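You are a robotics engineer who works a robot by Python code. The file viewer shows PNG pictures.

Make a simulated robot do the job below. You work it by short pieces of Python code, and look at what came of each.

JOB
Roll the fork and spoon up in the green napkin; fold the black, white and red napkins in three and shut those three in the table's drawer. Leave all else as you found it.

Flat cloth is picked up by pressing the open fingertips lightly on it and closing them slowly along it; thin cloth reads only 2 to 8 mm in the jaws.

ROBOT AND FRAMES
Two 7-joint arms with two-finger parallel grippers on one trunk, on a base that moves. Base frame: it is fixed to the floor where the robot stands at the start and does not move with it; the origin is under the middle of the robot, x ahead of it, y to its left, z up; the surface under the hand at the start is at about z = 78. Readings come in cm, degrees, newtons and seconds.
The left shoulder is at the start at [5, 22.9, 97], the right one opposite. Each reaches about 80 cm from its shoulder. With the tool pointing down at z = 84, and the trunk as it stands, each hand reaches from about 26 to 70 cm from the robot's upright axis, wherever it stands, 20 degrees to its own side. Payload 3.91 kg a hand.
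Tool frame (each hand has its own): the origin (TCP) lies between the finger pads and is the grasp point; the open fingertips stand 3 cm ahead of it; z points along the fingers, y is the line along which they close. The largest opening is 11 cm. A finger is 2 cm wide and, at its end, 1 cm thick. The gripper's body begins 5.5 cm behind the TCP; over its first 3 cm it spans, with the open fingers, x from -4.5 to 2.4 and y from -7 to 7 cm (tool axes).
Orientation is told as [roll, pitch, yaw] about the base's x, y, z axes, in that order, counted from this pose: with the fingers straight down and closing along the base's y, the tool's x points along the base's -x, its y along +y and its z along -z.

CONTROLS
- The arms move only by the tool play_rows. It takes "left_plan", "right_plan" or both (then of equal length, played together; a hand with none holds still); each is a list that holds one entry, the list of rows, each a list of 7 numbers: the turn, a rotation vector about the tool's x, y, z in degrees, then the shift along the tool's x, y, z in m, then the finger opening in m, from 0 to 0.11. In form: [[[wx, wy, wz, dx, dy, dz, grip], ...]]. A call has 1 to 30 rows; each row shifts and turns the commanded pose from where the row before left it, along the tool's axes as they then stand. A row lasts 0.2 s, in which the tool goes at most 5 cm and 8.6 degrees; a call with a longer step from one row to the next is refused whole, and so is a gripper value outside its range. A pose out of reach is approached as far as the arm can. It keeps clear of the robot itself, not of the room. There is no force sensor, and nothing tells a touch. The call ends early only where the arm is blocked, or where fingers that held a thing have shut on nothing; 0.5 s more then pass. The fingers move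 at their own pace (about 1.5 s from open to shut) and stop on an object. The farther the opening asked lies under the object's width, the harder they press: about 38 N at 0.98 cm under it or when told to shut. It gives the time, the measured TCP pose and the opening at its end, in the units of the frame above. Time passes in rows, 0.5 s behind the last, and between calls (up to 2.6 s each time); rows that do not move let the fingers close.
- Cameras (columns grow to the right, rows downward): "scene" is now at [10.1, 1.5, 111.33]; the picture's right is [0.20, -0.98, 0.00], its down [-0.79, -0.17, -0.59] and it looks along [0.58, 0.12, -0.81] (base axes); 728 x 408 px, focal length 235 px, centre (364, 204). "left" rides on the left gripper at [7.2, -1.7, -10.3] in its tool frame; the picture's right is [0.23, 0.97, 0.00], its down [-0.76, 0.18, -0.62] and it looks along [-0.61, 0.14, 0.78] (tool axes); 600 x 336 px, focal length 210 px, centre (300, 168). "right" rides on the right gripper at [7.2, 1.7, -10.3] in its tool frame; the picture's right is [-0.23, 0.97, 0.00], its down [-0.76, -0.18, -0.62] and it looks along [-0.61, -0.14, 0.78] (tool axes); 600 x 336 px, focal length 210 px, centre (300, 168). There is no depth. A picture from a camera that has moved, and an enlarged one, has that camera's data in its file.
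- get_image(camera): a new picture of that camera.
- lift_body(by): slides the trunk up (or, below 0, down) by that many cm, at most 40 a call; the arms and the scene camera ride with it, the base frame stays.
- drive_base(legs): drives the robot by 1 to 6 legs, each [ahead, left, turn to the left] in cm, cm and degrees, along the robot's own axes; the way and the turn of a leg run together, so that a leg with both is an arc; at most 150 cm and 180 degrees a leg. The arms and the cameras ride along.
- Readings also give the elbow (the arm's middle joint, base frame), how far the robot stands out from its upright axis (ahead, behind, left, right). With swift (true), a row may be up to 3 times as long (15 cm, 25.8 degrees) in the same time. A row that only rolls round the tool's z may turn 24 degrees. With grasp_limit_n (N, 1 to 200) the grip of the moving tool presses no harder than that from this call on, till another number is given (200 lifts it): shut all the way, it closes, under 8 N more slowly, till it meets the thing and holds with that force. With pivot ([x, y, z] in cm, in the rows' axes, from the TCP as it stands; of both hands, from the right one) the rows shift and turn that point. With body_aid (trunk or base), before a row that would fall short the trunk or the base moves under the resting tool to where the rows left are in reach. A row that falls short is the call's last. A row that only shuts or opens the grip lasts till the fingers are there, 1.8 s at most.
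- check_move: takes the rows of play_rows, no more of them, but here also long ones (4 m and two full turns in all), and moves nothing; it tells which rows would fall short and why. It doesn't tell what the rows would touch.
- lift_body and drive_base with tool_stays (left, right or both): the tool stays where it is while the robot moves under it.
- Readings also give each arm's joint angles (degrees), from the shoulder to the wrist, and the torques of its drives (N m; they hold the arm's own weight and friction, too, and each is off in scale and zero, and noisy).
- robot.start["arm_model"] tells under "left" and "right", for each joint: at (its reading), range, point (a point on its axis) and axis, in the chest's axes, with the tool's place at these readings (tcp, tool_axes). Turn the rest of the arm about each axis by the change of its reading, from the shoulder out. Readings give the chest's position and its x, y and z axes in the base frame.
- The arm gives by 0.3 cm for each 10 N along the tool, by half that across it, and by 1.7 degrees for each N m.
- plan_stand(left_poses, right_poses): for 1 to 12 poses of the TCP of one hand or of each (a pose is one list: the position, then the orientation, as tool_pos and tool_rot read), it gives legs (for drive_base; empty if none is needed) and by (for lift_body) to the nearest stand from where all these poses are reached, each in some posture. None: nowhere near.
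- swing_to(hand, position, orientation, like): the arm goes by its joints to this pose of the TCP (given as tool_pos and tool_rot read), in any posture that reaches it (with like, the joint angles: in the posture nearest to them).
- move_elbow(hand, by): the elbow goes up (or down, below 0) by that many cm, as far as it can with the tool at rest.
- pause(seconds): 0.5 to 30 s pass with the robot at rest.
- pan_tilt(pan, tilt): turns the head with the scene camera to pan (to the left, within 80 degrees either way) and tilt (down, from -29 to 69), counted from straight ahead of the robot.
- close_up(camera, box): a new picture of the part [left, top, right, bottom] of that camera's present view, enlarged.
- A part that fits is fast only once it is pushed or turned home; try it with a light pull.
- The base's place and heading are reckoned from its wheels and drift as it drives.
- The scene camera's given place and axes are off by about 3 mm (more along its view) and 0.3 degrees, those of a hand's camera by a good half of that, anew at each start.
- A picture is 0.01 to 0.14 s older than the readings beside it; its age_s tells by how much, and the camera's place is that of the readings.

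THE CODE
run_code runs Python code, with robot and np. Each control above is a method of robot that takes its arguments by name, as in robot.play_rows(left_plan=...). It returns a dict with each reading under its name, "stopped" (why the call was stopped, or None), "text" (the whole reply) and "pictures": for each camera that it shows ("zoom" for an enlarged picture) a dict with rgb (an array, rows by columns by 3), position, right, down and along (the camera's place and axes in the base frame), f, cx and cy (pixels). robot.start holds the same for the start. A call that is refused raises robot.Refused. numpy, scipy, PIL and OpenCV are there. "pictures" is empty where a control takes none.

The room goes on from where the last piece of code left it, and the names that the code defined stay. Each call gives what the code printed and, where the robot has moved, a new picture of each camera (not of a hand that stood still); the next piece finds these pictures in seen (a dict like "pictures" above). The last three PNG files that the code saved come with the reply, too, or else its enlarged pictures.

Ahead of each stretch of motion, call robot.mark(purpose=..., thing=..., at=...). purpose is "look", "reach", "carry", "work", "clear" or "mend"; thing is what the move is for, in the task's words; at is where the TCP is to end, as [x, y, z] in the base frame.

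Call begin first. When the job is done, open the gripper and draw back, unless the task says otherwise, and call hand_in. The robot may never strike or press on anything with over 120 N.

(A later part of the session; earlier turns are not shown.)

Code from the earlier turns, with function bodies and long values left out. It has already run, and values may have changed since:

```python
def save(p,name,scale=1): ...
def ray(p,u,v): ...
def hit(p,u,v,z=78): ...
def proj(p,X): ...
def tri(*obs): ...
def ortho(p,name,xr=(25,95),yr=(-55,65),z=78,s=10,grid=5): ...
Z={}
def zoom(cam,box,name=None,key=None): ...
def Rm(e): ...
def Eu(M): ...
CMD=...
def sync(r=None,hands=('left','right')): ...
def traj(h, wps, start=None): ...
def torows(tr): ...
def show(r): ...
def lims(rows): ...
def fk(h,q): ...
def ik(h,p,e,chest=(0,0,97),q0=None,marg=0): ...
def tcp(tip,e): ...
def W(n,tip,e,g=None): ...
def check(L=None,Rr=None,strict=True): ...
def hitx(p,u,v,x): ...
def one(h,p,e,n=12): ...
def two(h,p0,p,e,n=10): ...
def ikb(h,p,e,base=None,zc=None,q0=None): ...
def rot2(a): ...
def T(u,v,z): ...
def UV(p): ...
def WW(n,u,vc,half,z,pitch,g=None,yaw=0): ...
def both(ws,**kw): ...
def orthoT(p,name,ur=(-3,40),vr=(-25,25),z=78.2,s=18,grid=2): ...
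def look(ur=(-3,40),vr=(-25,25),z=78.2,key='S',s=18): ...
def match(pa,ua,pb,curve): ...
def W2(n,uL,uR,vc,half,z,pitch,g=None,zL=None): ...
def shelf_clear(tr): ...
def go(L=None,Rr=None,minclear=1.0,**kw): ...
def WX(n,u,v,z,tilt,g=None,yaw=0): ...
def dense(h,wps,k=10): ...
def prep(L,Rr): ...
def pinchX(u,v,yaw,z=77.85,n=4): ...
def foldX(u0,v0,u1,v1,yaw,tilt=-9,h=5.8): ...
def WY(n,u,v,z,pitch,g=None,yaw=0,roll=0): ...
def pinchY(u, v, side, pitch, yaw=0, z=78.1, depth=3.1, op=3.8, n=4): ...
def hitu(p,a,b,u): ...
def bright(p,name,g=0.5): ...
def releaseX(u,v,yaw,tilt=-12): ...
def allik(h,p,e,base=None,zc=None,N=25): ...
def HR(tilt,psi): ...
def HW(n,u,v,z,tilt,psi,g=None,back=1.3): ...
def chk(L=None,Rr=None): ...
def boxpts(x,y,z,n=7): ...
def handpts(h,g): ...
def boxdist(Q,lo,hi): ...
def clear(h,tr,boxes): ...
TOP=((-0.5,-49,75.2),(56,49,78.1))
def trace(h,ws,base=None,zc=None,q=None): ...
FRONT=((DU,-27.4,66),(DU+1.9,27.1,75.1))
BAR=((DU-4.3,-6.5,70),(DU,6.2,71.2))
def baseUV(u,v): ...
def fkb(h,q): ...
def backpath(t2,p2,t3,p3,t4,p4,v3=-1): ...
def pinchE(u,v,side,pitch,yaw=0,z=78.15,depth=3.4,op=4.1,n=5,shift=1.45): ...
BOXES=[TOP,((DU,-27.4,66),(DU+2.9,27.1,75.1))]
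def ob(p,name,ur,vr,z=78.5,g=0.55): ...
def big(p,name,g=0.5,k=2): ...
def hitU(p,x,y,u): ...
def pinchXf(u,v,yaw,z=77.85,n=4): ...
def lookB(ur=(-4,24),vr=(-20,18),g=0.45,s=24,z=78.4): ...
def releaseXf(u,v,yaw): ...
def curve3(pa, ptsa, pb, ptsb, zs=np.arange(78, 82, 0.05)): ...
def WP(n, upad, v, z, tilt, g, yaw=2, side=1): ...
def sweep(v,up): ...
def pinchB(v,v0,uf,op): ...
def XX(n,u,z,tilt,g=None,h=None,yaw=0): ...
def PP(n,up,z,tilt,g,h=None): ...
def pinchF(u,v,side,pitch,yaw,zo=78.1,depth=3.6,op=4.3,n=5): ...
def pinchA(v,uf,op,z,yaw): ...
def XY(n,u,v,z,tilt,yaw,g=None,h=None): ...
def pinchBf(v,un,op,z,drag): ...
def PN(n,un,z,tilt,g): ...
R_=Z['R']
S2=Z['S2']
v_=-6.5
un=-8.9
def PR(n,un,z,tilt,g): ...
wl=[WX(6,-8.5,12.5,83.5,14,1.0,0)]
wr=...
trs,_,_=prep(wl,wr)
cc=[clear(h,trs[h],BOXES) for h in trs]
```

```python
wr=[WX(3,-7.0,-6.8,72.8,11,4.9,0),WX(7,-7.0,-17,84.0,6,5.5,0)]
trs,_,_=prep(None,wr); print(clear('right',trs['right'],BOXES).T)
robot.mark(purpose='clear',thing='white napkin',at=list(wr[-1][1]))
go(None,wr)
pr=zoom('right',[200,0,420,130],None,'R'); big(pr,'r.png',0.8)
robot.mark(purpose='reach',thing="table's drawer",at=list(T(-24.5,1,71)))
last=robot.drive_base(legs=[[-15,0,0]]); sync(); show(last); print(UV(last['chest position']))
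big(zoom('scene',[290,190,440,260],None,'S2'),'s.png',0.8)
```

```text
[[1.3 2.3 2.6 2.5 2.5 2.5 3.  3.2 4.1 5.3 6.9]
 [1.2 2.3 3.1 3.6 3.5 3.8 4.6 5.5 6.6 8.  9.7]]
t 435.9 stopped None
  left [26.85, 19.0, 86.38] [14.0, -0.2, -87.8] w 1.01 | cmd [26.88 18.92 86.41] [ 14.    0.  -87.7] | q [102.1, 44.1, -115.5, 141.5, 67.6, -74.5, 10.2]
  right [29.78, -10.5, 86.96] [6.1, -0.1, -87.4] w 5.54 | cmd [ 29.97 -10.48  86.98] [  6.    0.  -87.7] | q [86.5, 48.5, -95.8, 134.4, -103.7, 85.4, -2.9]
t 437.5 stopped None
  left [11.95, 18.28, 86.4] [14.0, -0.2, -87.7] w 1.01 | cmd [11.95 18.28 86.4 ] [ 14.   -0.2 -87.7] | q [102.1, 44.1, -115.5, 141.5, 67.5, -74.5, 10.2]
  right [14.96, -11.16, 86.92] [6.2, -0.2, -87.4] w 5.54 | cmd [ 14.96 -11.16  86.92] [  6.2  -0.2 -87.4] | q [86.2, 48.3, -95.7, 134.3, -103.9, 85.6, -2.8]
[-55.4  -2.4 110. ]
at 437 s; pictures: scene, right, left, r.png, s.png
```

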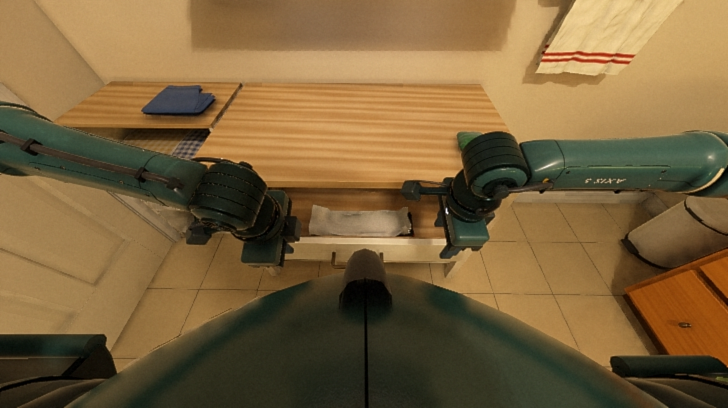

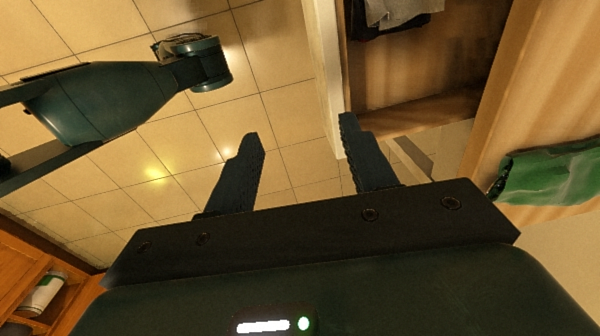

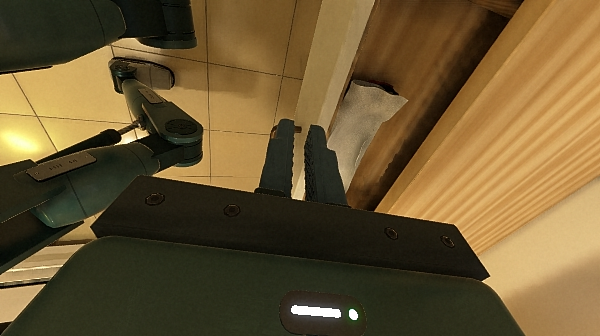

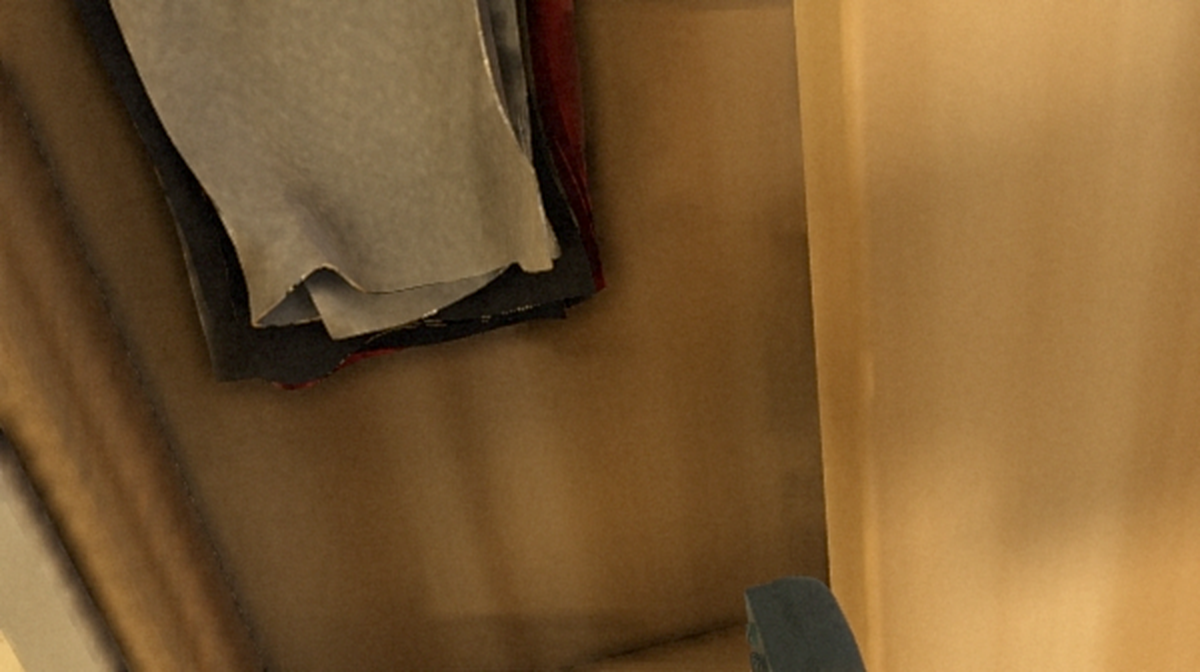

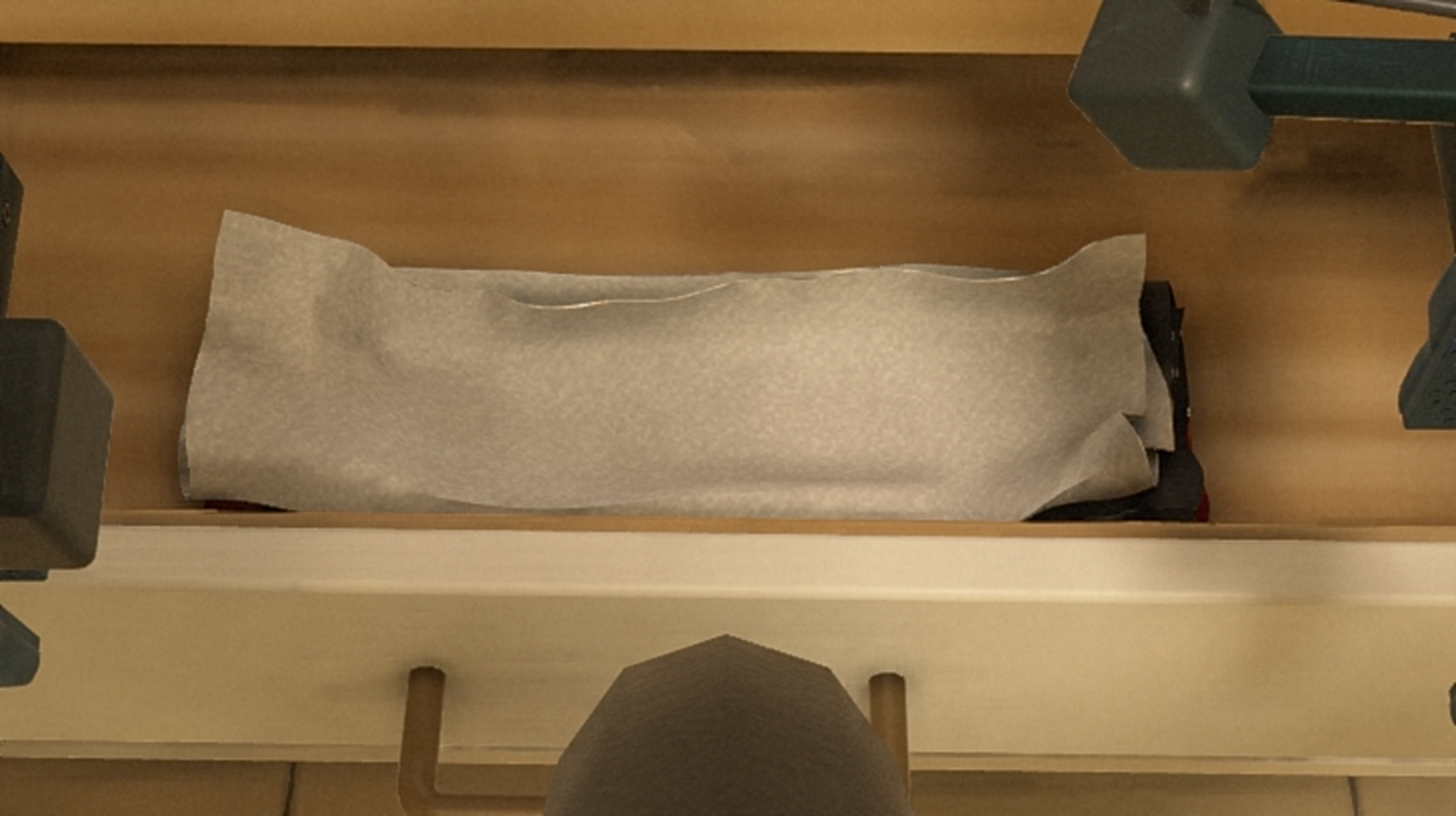

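```python
S2=Z['S2']
print('white',[UV(hit(S2,x/2,y/2,69.6))[:2].tolist() for x,y in [(188,497),(225,212),(700,275),(700,510),(1145,236),(1150,488)]])
print('bar corner',UV(hit(S2,418/2,802/2,70.6)),'post feet',UV(hit(S2,428/2,676/2,70.6)),UV(hit(S2,887/2,682/2,70.6)),'rim low',UV(hit(S2,700/2,50/2,75.2)))
q=dict(S2); orthoT(q,'b.png',(-16,2),(-19,17),69.6,s=28)
def pushW(n,bu,t,v=1.0,gap=0.0,g=None,dz=0):
    d=np.array([np.sin(np.radians(t)),-np.cos(np.radians(t))]); nn=np.array([-d[1],d[0]])
    P=np.array([bu-gap,70.6+dz])+1.3*d-1.6*nn
    return WX(n,P[0],v,P[1],t,g,0)
bu=-21.9
ws=[pushW(5,bu,24,5,2.0,0.0,8.0),pushW(4,bu,28,1.0,1.2),pushW(2,bu,29,1.0,0),pushW(14,-3.0,38),pushW(4,-0.4,40)]
t,n,k=chk(ws,None); print(n,t[:300]); trs,_,_=prep(ws,None); print(clear('left',trs['left'],[TOP,FRONT,BAR]).T); print(trace('left',ws).T.astype(int))
```

```text
white [[-12.6, 12.8], [-2.5, 13.2], [-4.8, -1.3], [-12.8, -1.4], [-3.2, -14.7], [-12.0, -13.9]]
bar corner [-21.8   5.5  70.6] post feet [-18.4   5.5  70.6] [-18.5  -6.3  70.6] rim low [-0.8 -1.3 75.2]
29 every row is in reach
[[22.2 22.6 22.9 23.1 23.3 23.3 22.7 22.  21.6 21.3 20.8 20.2 19.4 18.4 17.3 16.  14.6 13.1 11.6 10.1  8.7  7.3  6.   4.8  3.8  3.1  2.5  2.   1.7  1.4]
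 [ 9.5  8.9  8.2  7.4  6.7  6.1  5.6  5.4  5.2  4.8  4.3  3.6  2.7  1.6  0.3 -0.9 -0.9 -0.9 -0.9 -0.4 -0.9 -0.8 -0.8 -0.9 -0.7  0.2  1.   1.5  1.9  2.2]
 [13.3 11.7 10.2  8.8  7.5  6.   4.   1.6  0.9  0.6  0.2 -0.  -0.4 -0.6 -0.6 -0.5  0.1  0.8  0.8  0.5  0.4  0.3  0.6  1.6  2.4  3.   3.5  4.   4.5  5. ]]
[[ 102   99   96   93   90   87   84   80   77   76   76   77   77   78   78   79   79   80   80   81   81   81   81   81   81   81   81   80   80   80]
 [  42   37   32   28   23   20   16   13   10    9    9    9   10   10   10   10   11   11   11   11   11   10   10   10    9    9    9    8    8    8]
 [-115 -115 -116 -117 -118 -120 -121 -124 -125 -126 -126 -126 -126 -126 -126 -126 -126 -126 -126 -125 -125 -125 -125 -125 -125 -125 -125 -125 -125 -125]
 [ 140  141  140  139  137  135  131  126  122  119  119  118  117  116  114  112  110  108  105  103  100   98   95   93   90   89   87   86   84   83]
 [  68   63   57   53   48   45   41   37   34   33   33   32   32   32   32   32   33   33   33   33   34   34   34   34   34   34   34   34   34   34]
 [ -74  -76  -78  -80  -82  -84  -84  -84  -83  -82  -82  -81  -80  -79  -78  -76  -74  -72  -70  -69  -67  -65  -63  -62  -61  -60  -59  -58  -57  -57]
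 [  10   17   23   28   31   34   36   37   38   38   38   37   37   36   35   33   32   31   29   28   26   25   24   23   22   21   20   20   20   20]
 [   0    0    0    0    0    0    0    0    0    0    0    0    0    0    0    0    0    0    0    0    0    0    0    0    0    0    0    0    0    0]]
at 437 s; pictures: scene, b.png
```

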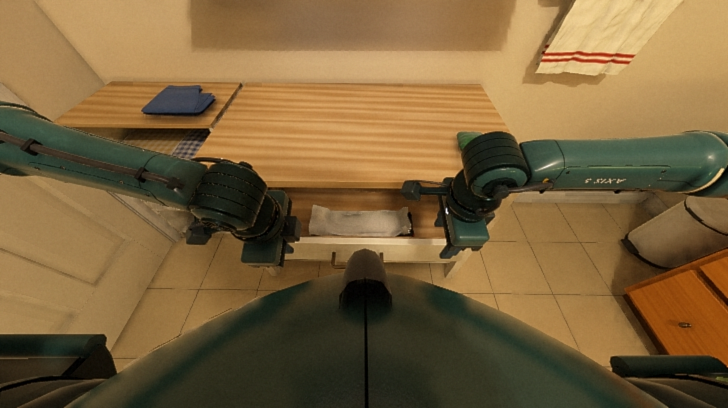

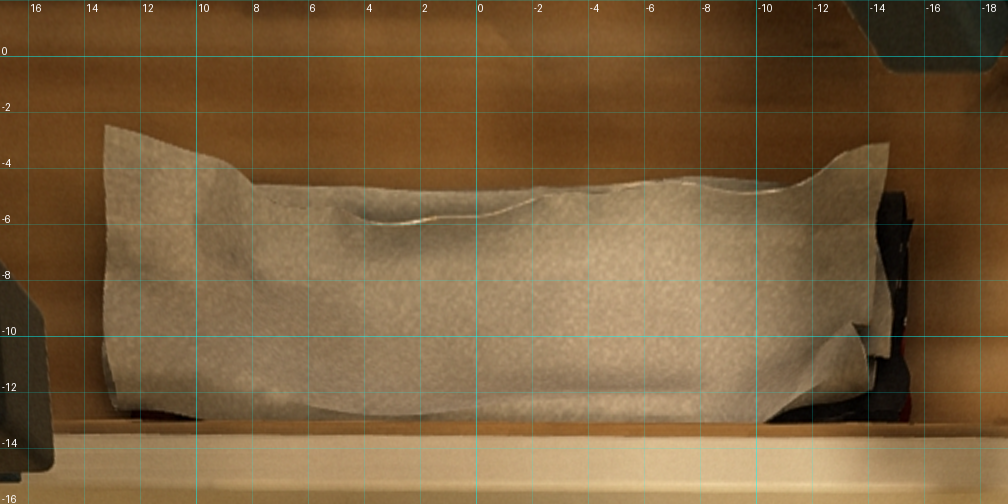

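```python
robot.mark(purpose='reach',thing="table's drawer",at=list(ws[1][1]))
go(ws[:2],None)
robot.mark(purpose='work',thing="table's drawer",at=list(ws[-1][1]))
go([pushW(3,bu+0.6,29),pushW(14,-3.2,38),pushW(5,-0.6,40)],None)
print(last['left_joint torques'],UV(last['left_tool_pos']),UV(CMD['left']['p']))
big(zoom('left',[150,0,450,190],None,'L'),'l.png',0.8); big(zoom('scene',[250,170,480,250],None,'S2'),'s.png',0.8)
```

```text
t 440.3 stopped None
  left [11.3, 6.79, 71.34] [28.0, 0.1, -87.6] w 0.0 | cmd [11.27  6.78 71.35] [ 28.    0.  -87.7] | q [76.0, 9.9, -126.5, 120.8, 32.0, -82.9, 38.8]
  right [14.92, -11.15, 86.91] [6.1, -0.2, -87.4] w 5.54 | cmd [ 14.96 -11.16  86.92] [  6.2  -0.2 -87.4] | q [86.4, 48.2, -95.6, 134.3, -103.7, 85.7, -2.8]
t 445.1 stopped None
  left [33.08, 7.37, 70.81] [39.4, 0.0, -88.4] w 0.0 | cmd [33.64  7.68 70.87] [ 40.    0.  -87.7] | q [79.9, 9.5, -124.4, 86.4, 32.6, -58.0, 19.6]
  right [14.84, -11.16, 86.93] [6.2, -0.2, -87.4] w 5.54 | cmd [ 14.96 -11.16  86.92] [  6.2  -0.2 -87.4] | q [86.2, 48.2, -95.7, 134.3, -103.9, 85.6, -2.7]
[13.09, 3.25, 5.1, -4.27, -2.01, -1.6, 0.23] [-3.5  0.7 70.8] [-2.9  1.  70.9]
at 445 s; pictures: scene, left, l.png, s.png
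```

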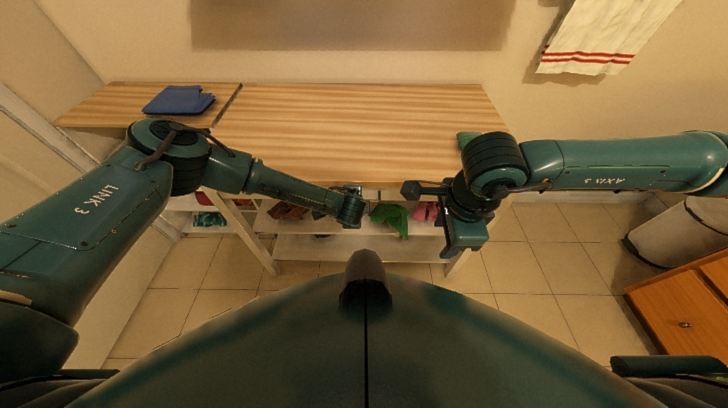

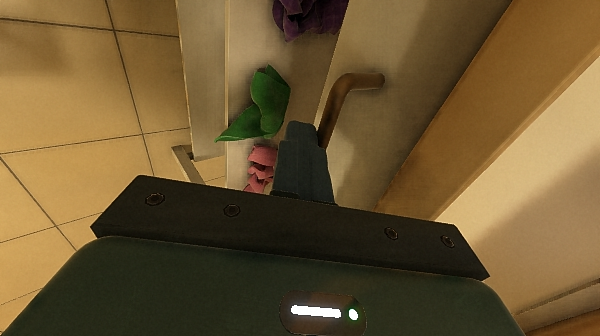

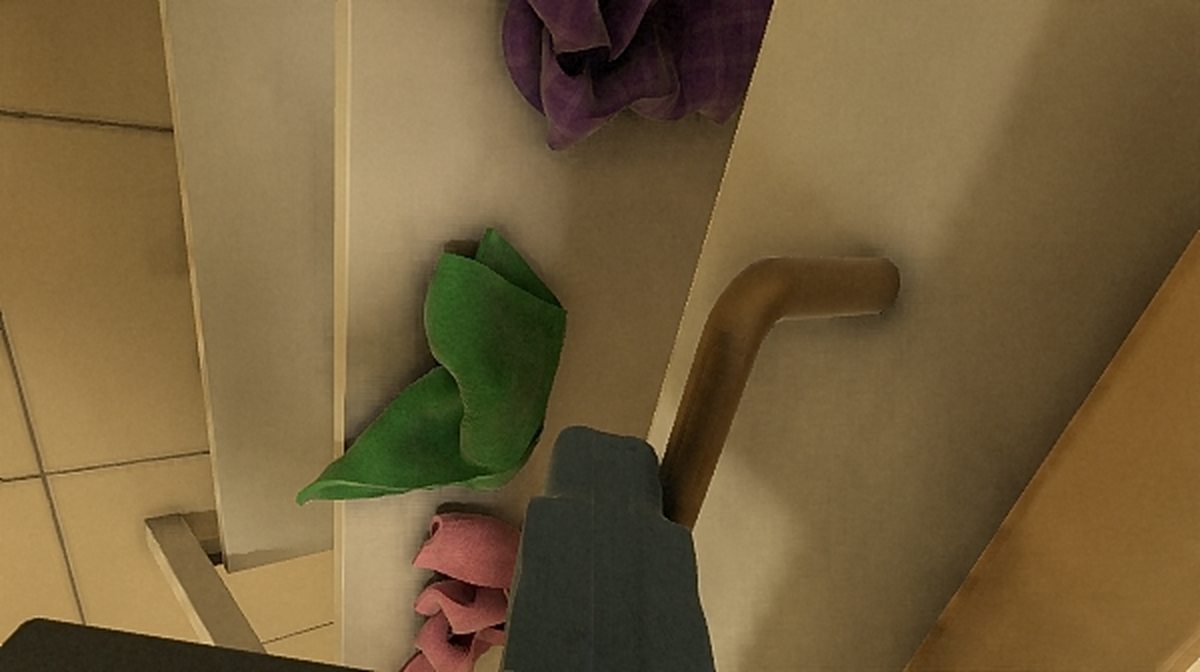

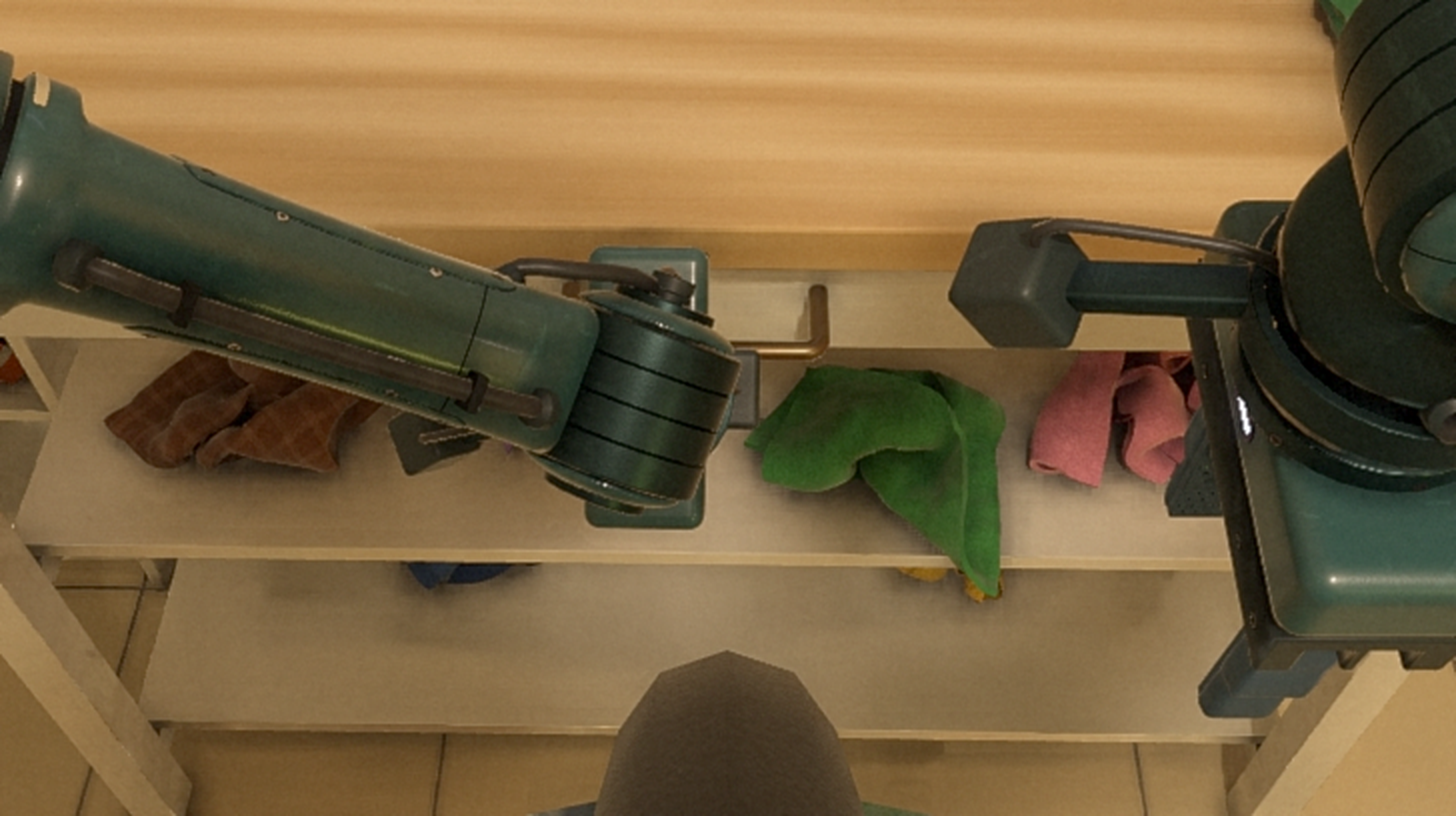

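```python
S2=Z['S2'];L_=Z['L']
print('bar R corner',UV(hit(S2,819/2,349/2,70.6)),'foot',UV(hit(S2,819/2,292/2,70.6)),'rim low',UV(hit(S2,850/2,269/2,75.2)),'front bottom',UV(hit(S2,880/2,348/2,66.2)),UV(hit(S2,100/2,339/2,66.2)),UV(hit(S2,20/2,338/2,66.2)))
print('L corner',UV(hit(L_,755/2,290/2,70.6)),UV(hit(L_,890/2,285/2,70.6)))
sc=seen['scene']; print(proj(sc,np.array([T(2.6,27.1,66.5),T(2.6,-27.4,66.5)])))
big(zoom('scene',[245,185,295,213]),'a.png',0.8); big(zoom('right',[400,60,560,200]),'r.png',0.8); big(zoom('left',[300,0,600,170]),'l.png',0.8)
```

```text
bar R corner [-1.6 -6.3 70.6] foot [ 1.9 -6.4 70.6] rim low [-0.7 -7.5 75.2] front bottom [ 2.  -9.8 66.2] [ 2.2 29.7 66.2] [ 2.2 33.8 66.2]
L corner [-1.3  5.2 70.6] [ 2.6  5.2 70.6]
[[274.03143579 197.62793223]
 [444.30383658 198.98002665]]
at 445 s; pictures: a.png, r.png, l.png
```

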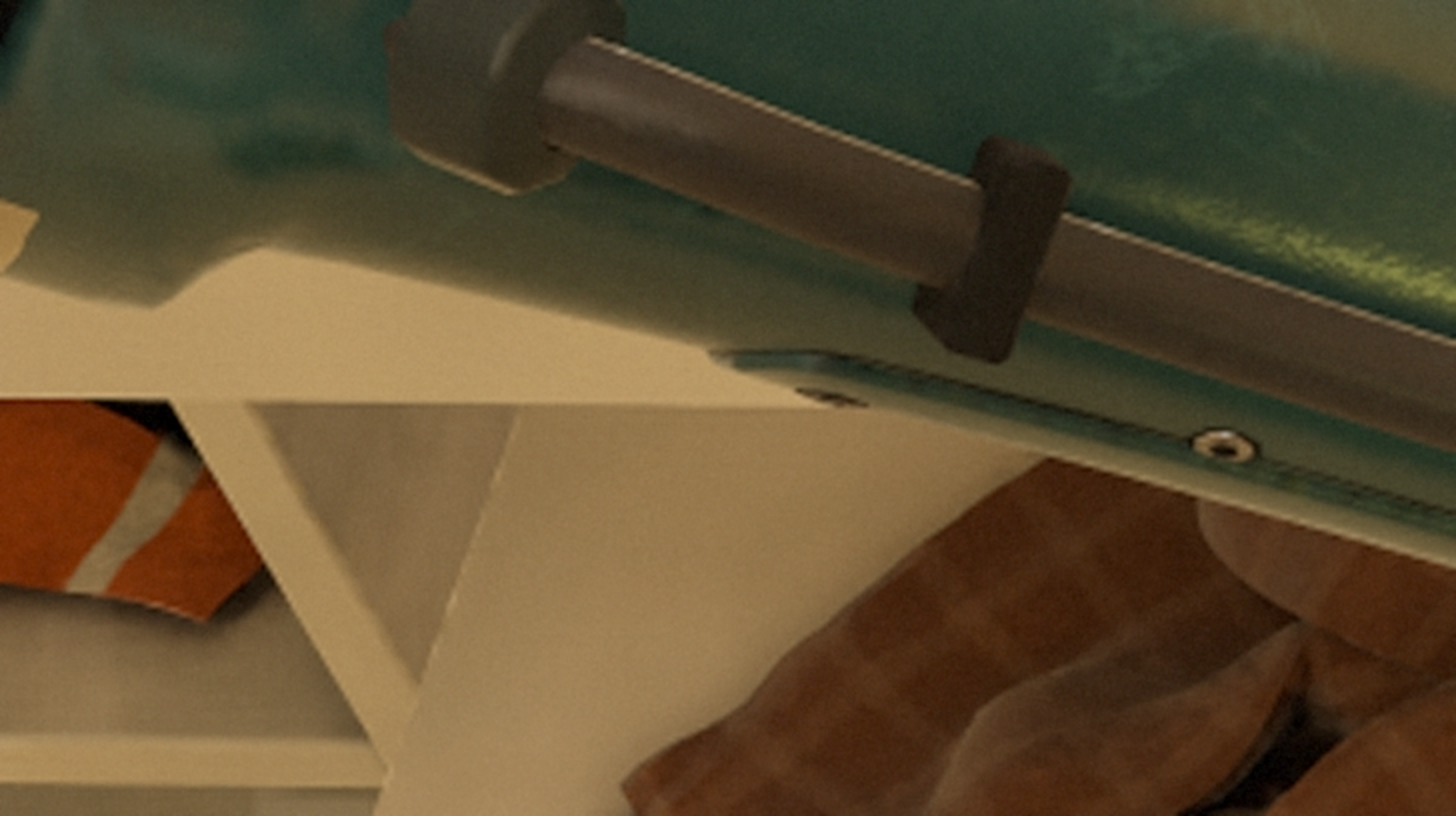

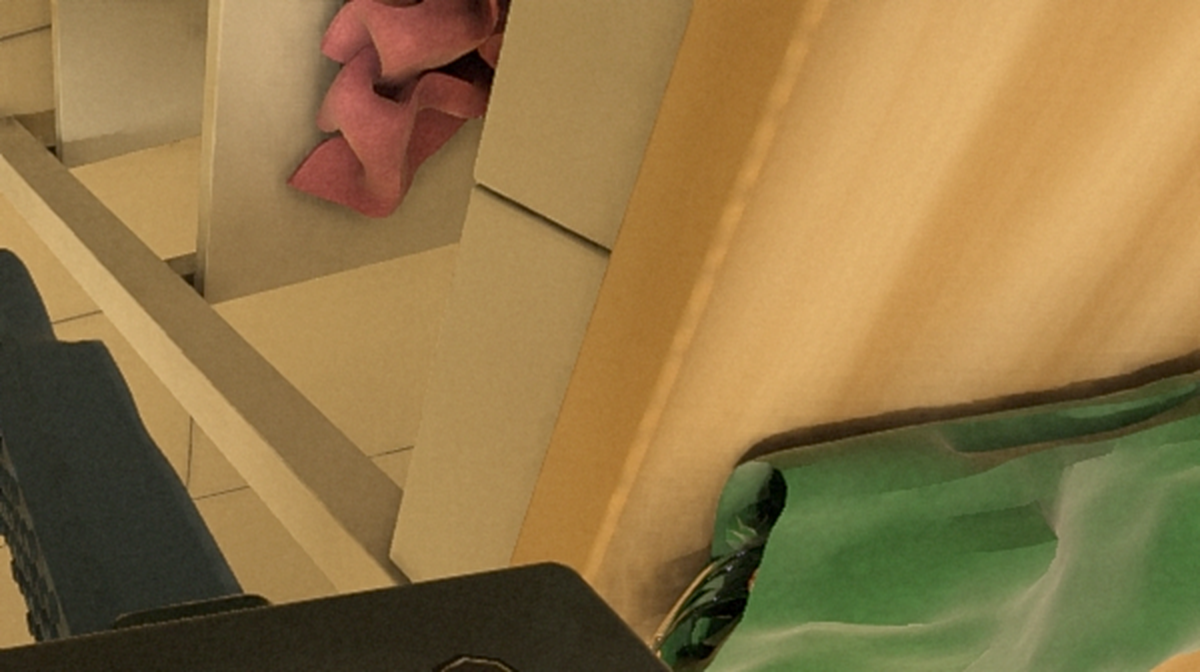

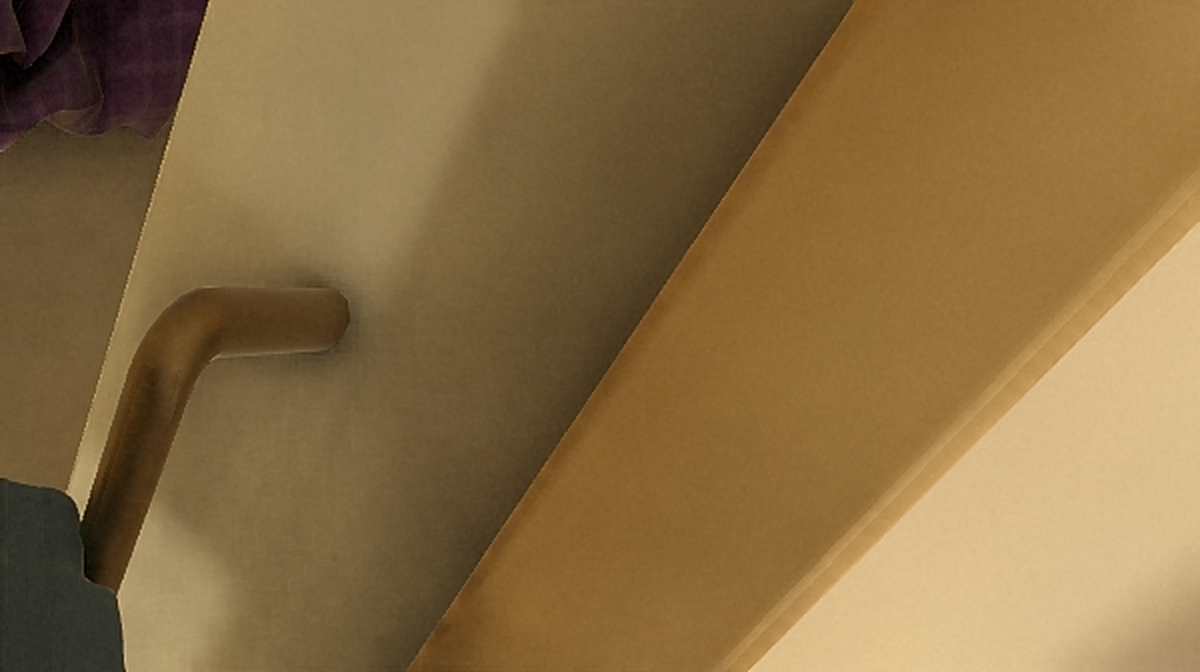

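```python
ws=[WX(3,-6.5,1.3,69.2,38,0.5,0),WX(9,-21,13,82,14,5.5,0)]
trs,_,_=prep(ws,None); print(clear('left',trs['left'],[TOP]).T)
robot.mark(purpose='clear',thing="table's drawer",at=list(ws[-1][1]))
go(ws,None)
big(zoom('scene',[230,120,500,275],None,'S2'),'s.png',0.8); big(zoom('right',[420,90,600,230]),'r.png',0.8)
S2=Z['S2']
```

```text
[[ 1.6  2.9  4.5  6.1  7.3  8.4  9.6 10.8 12.  13.3 14.6 15.9 17.5]]
t 448.1 stopped None
  left [14.36, 18.93, 84.92] [13.9, -0.2, -87.8] w 5.51 | cmd [14.37 18.92 84.91] [ 14.    0.  -87.7] | q [105.6, 42.8, -122.1, 136.4, 67.4, -67.9, 7.0]
  right [14.88, -11.17, 86.9] [6.1, -0.2, -87.4] w 5.54 | cmd [ 14.96 -11.16  86.92] [  6.2  -0.2 -87.4] | q [86.4, 48.2, -95.6, 134.3, -103.6, 85.7, -2.8]
at 448 s; pictures: scene, left, s.png, r.png
```

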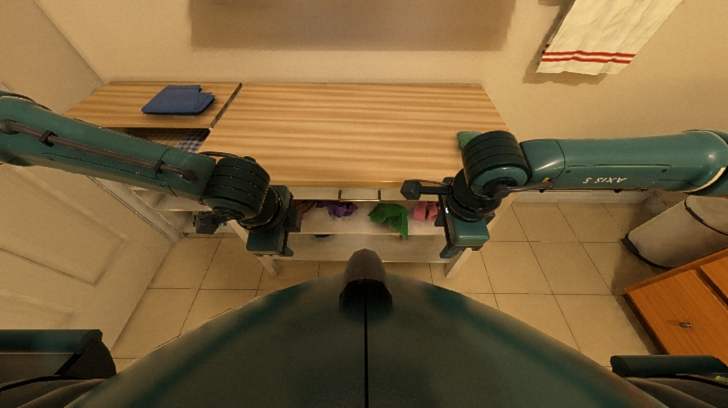

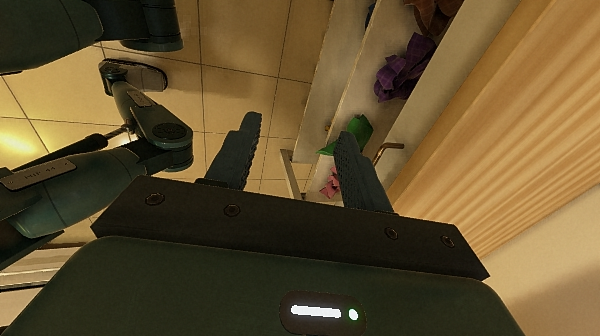

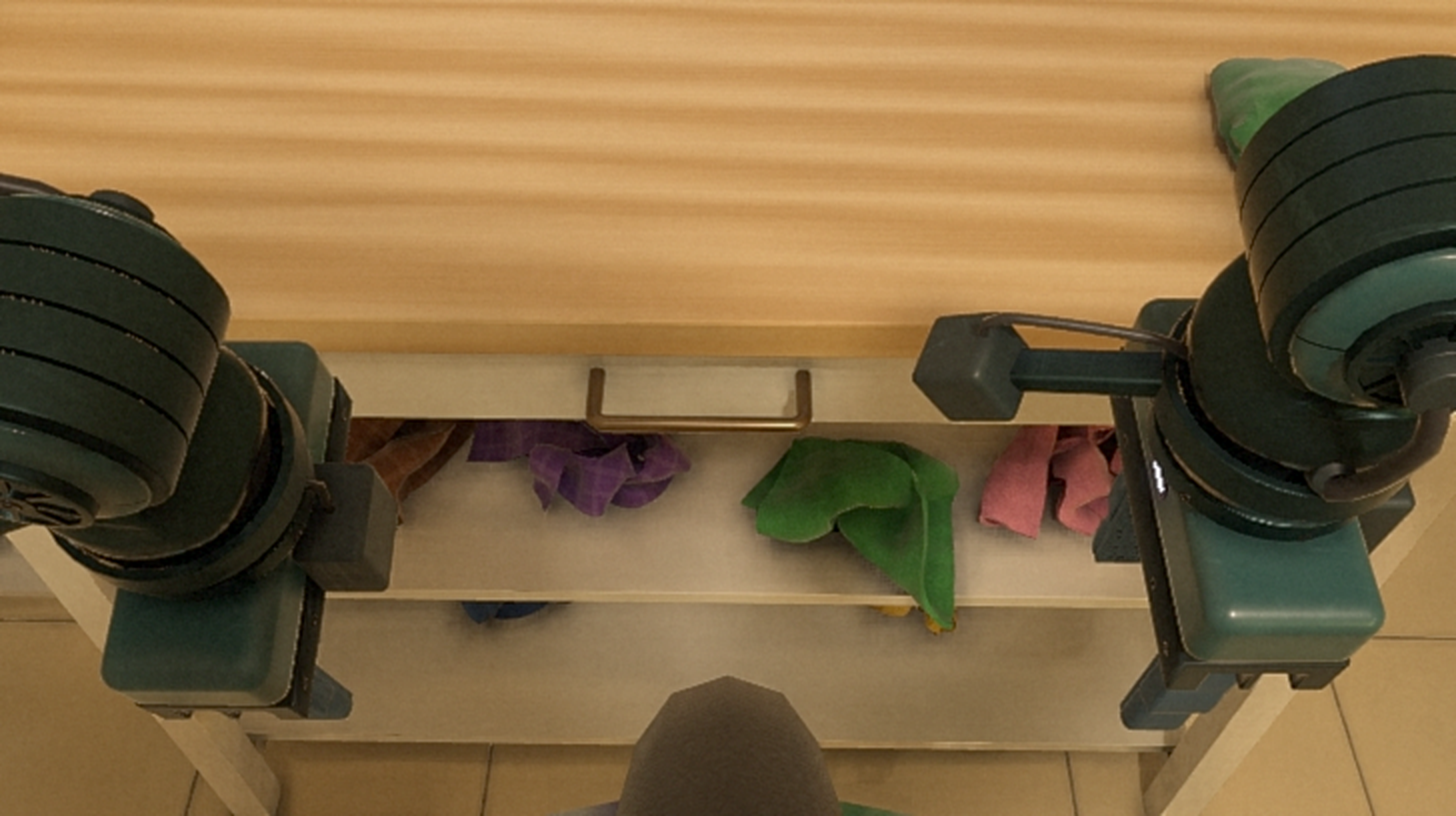

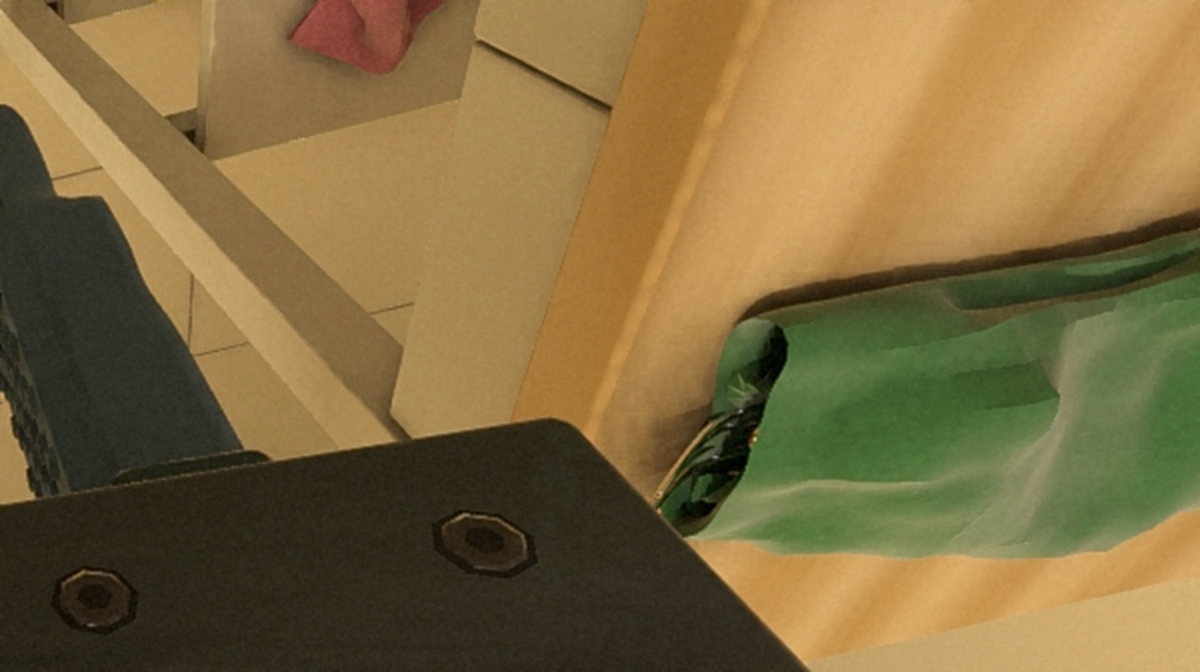

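Request:
hand_in()

```text
Handed in.
```

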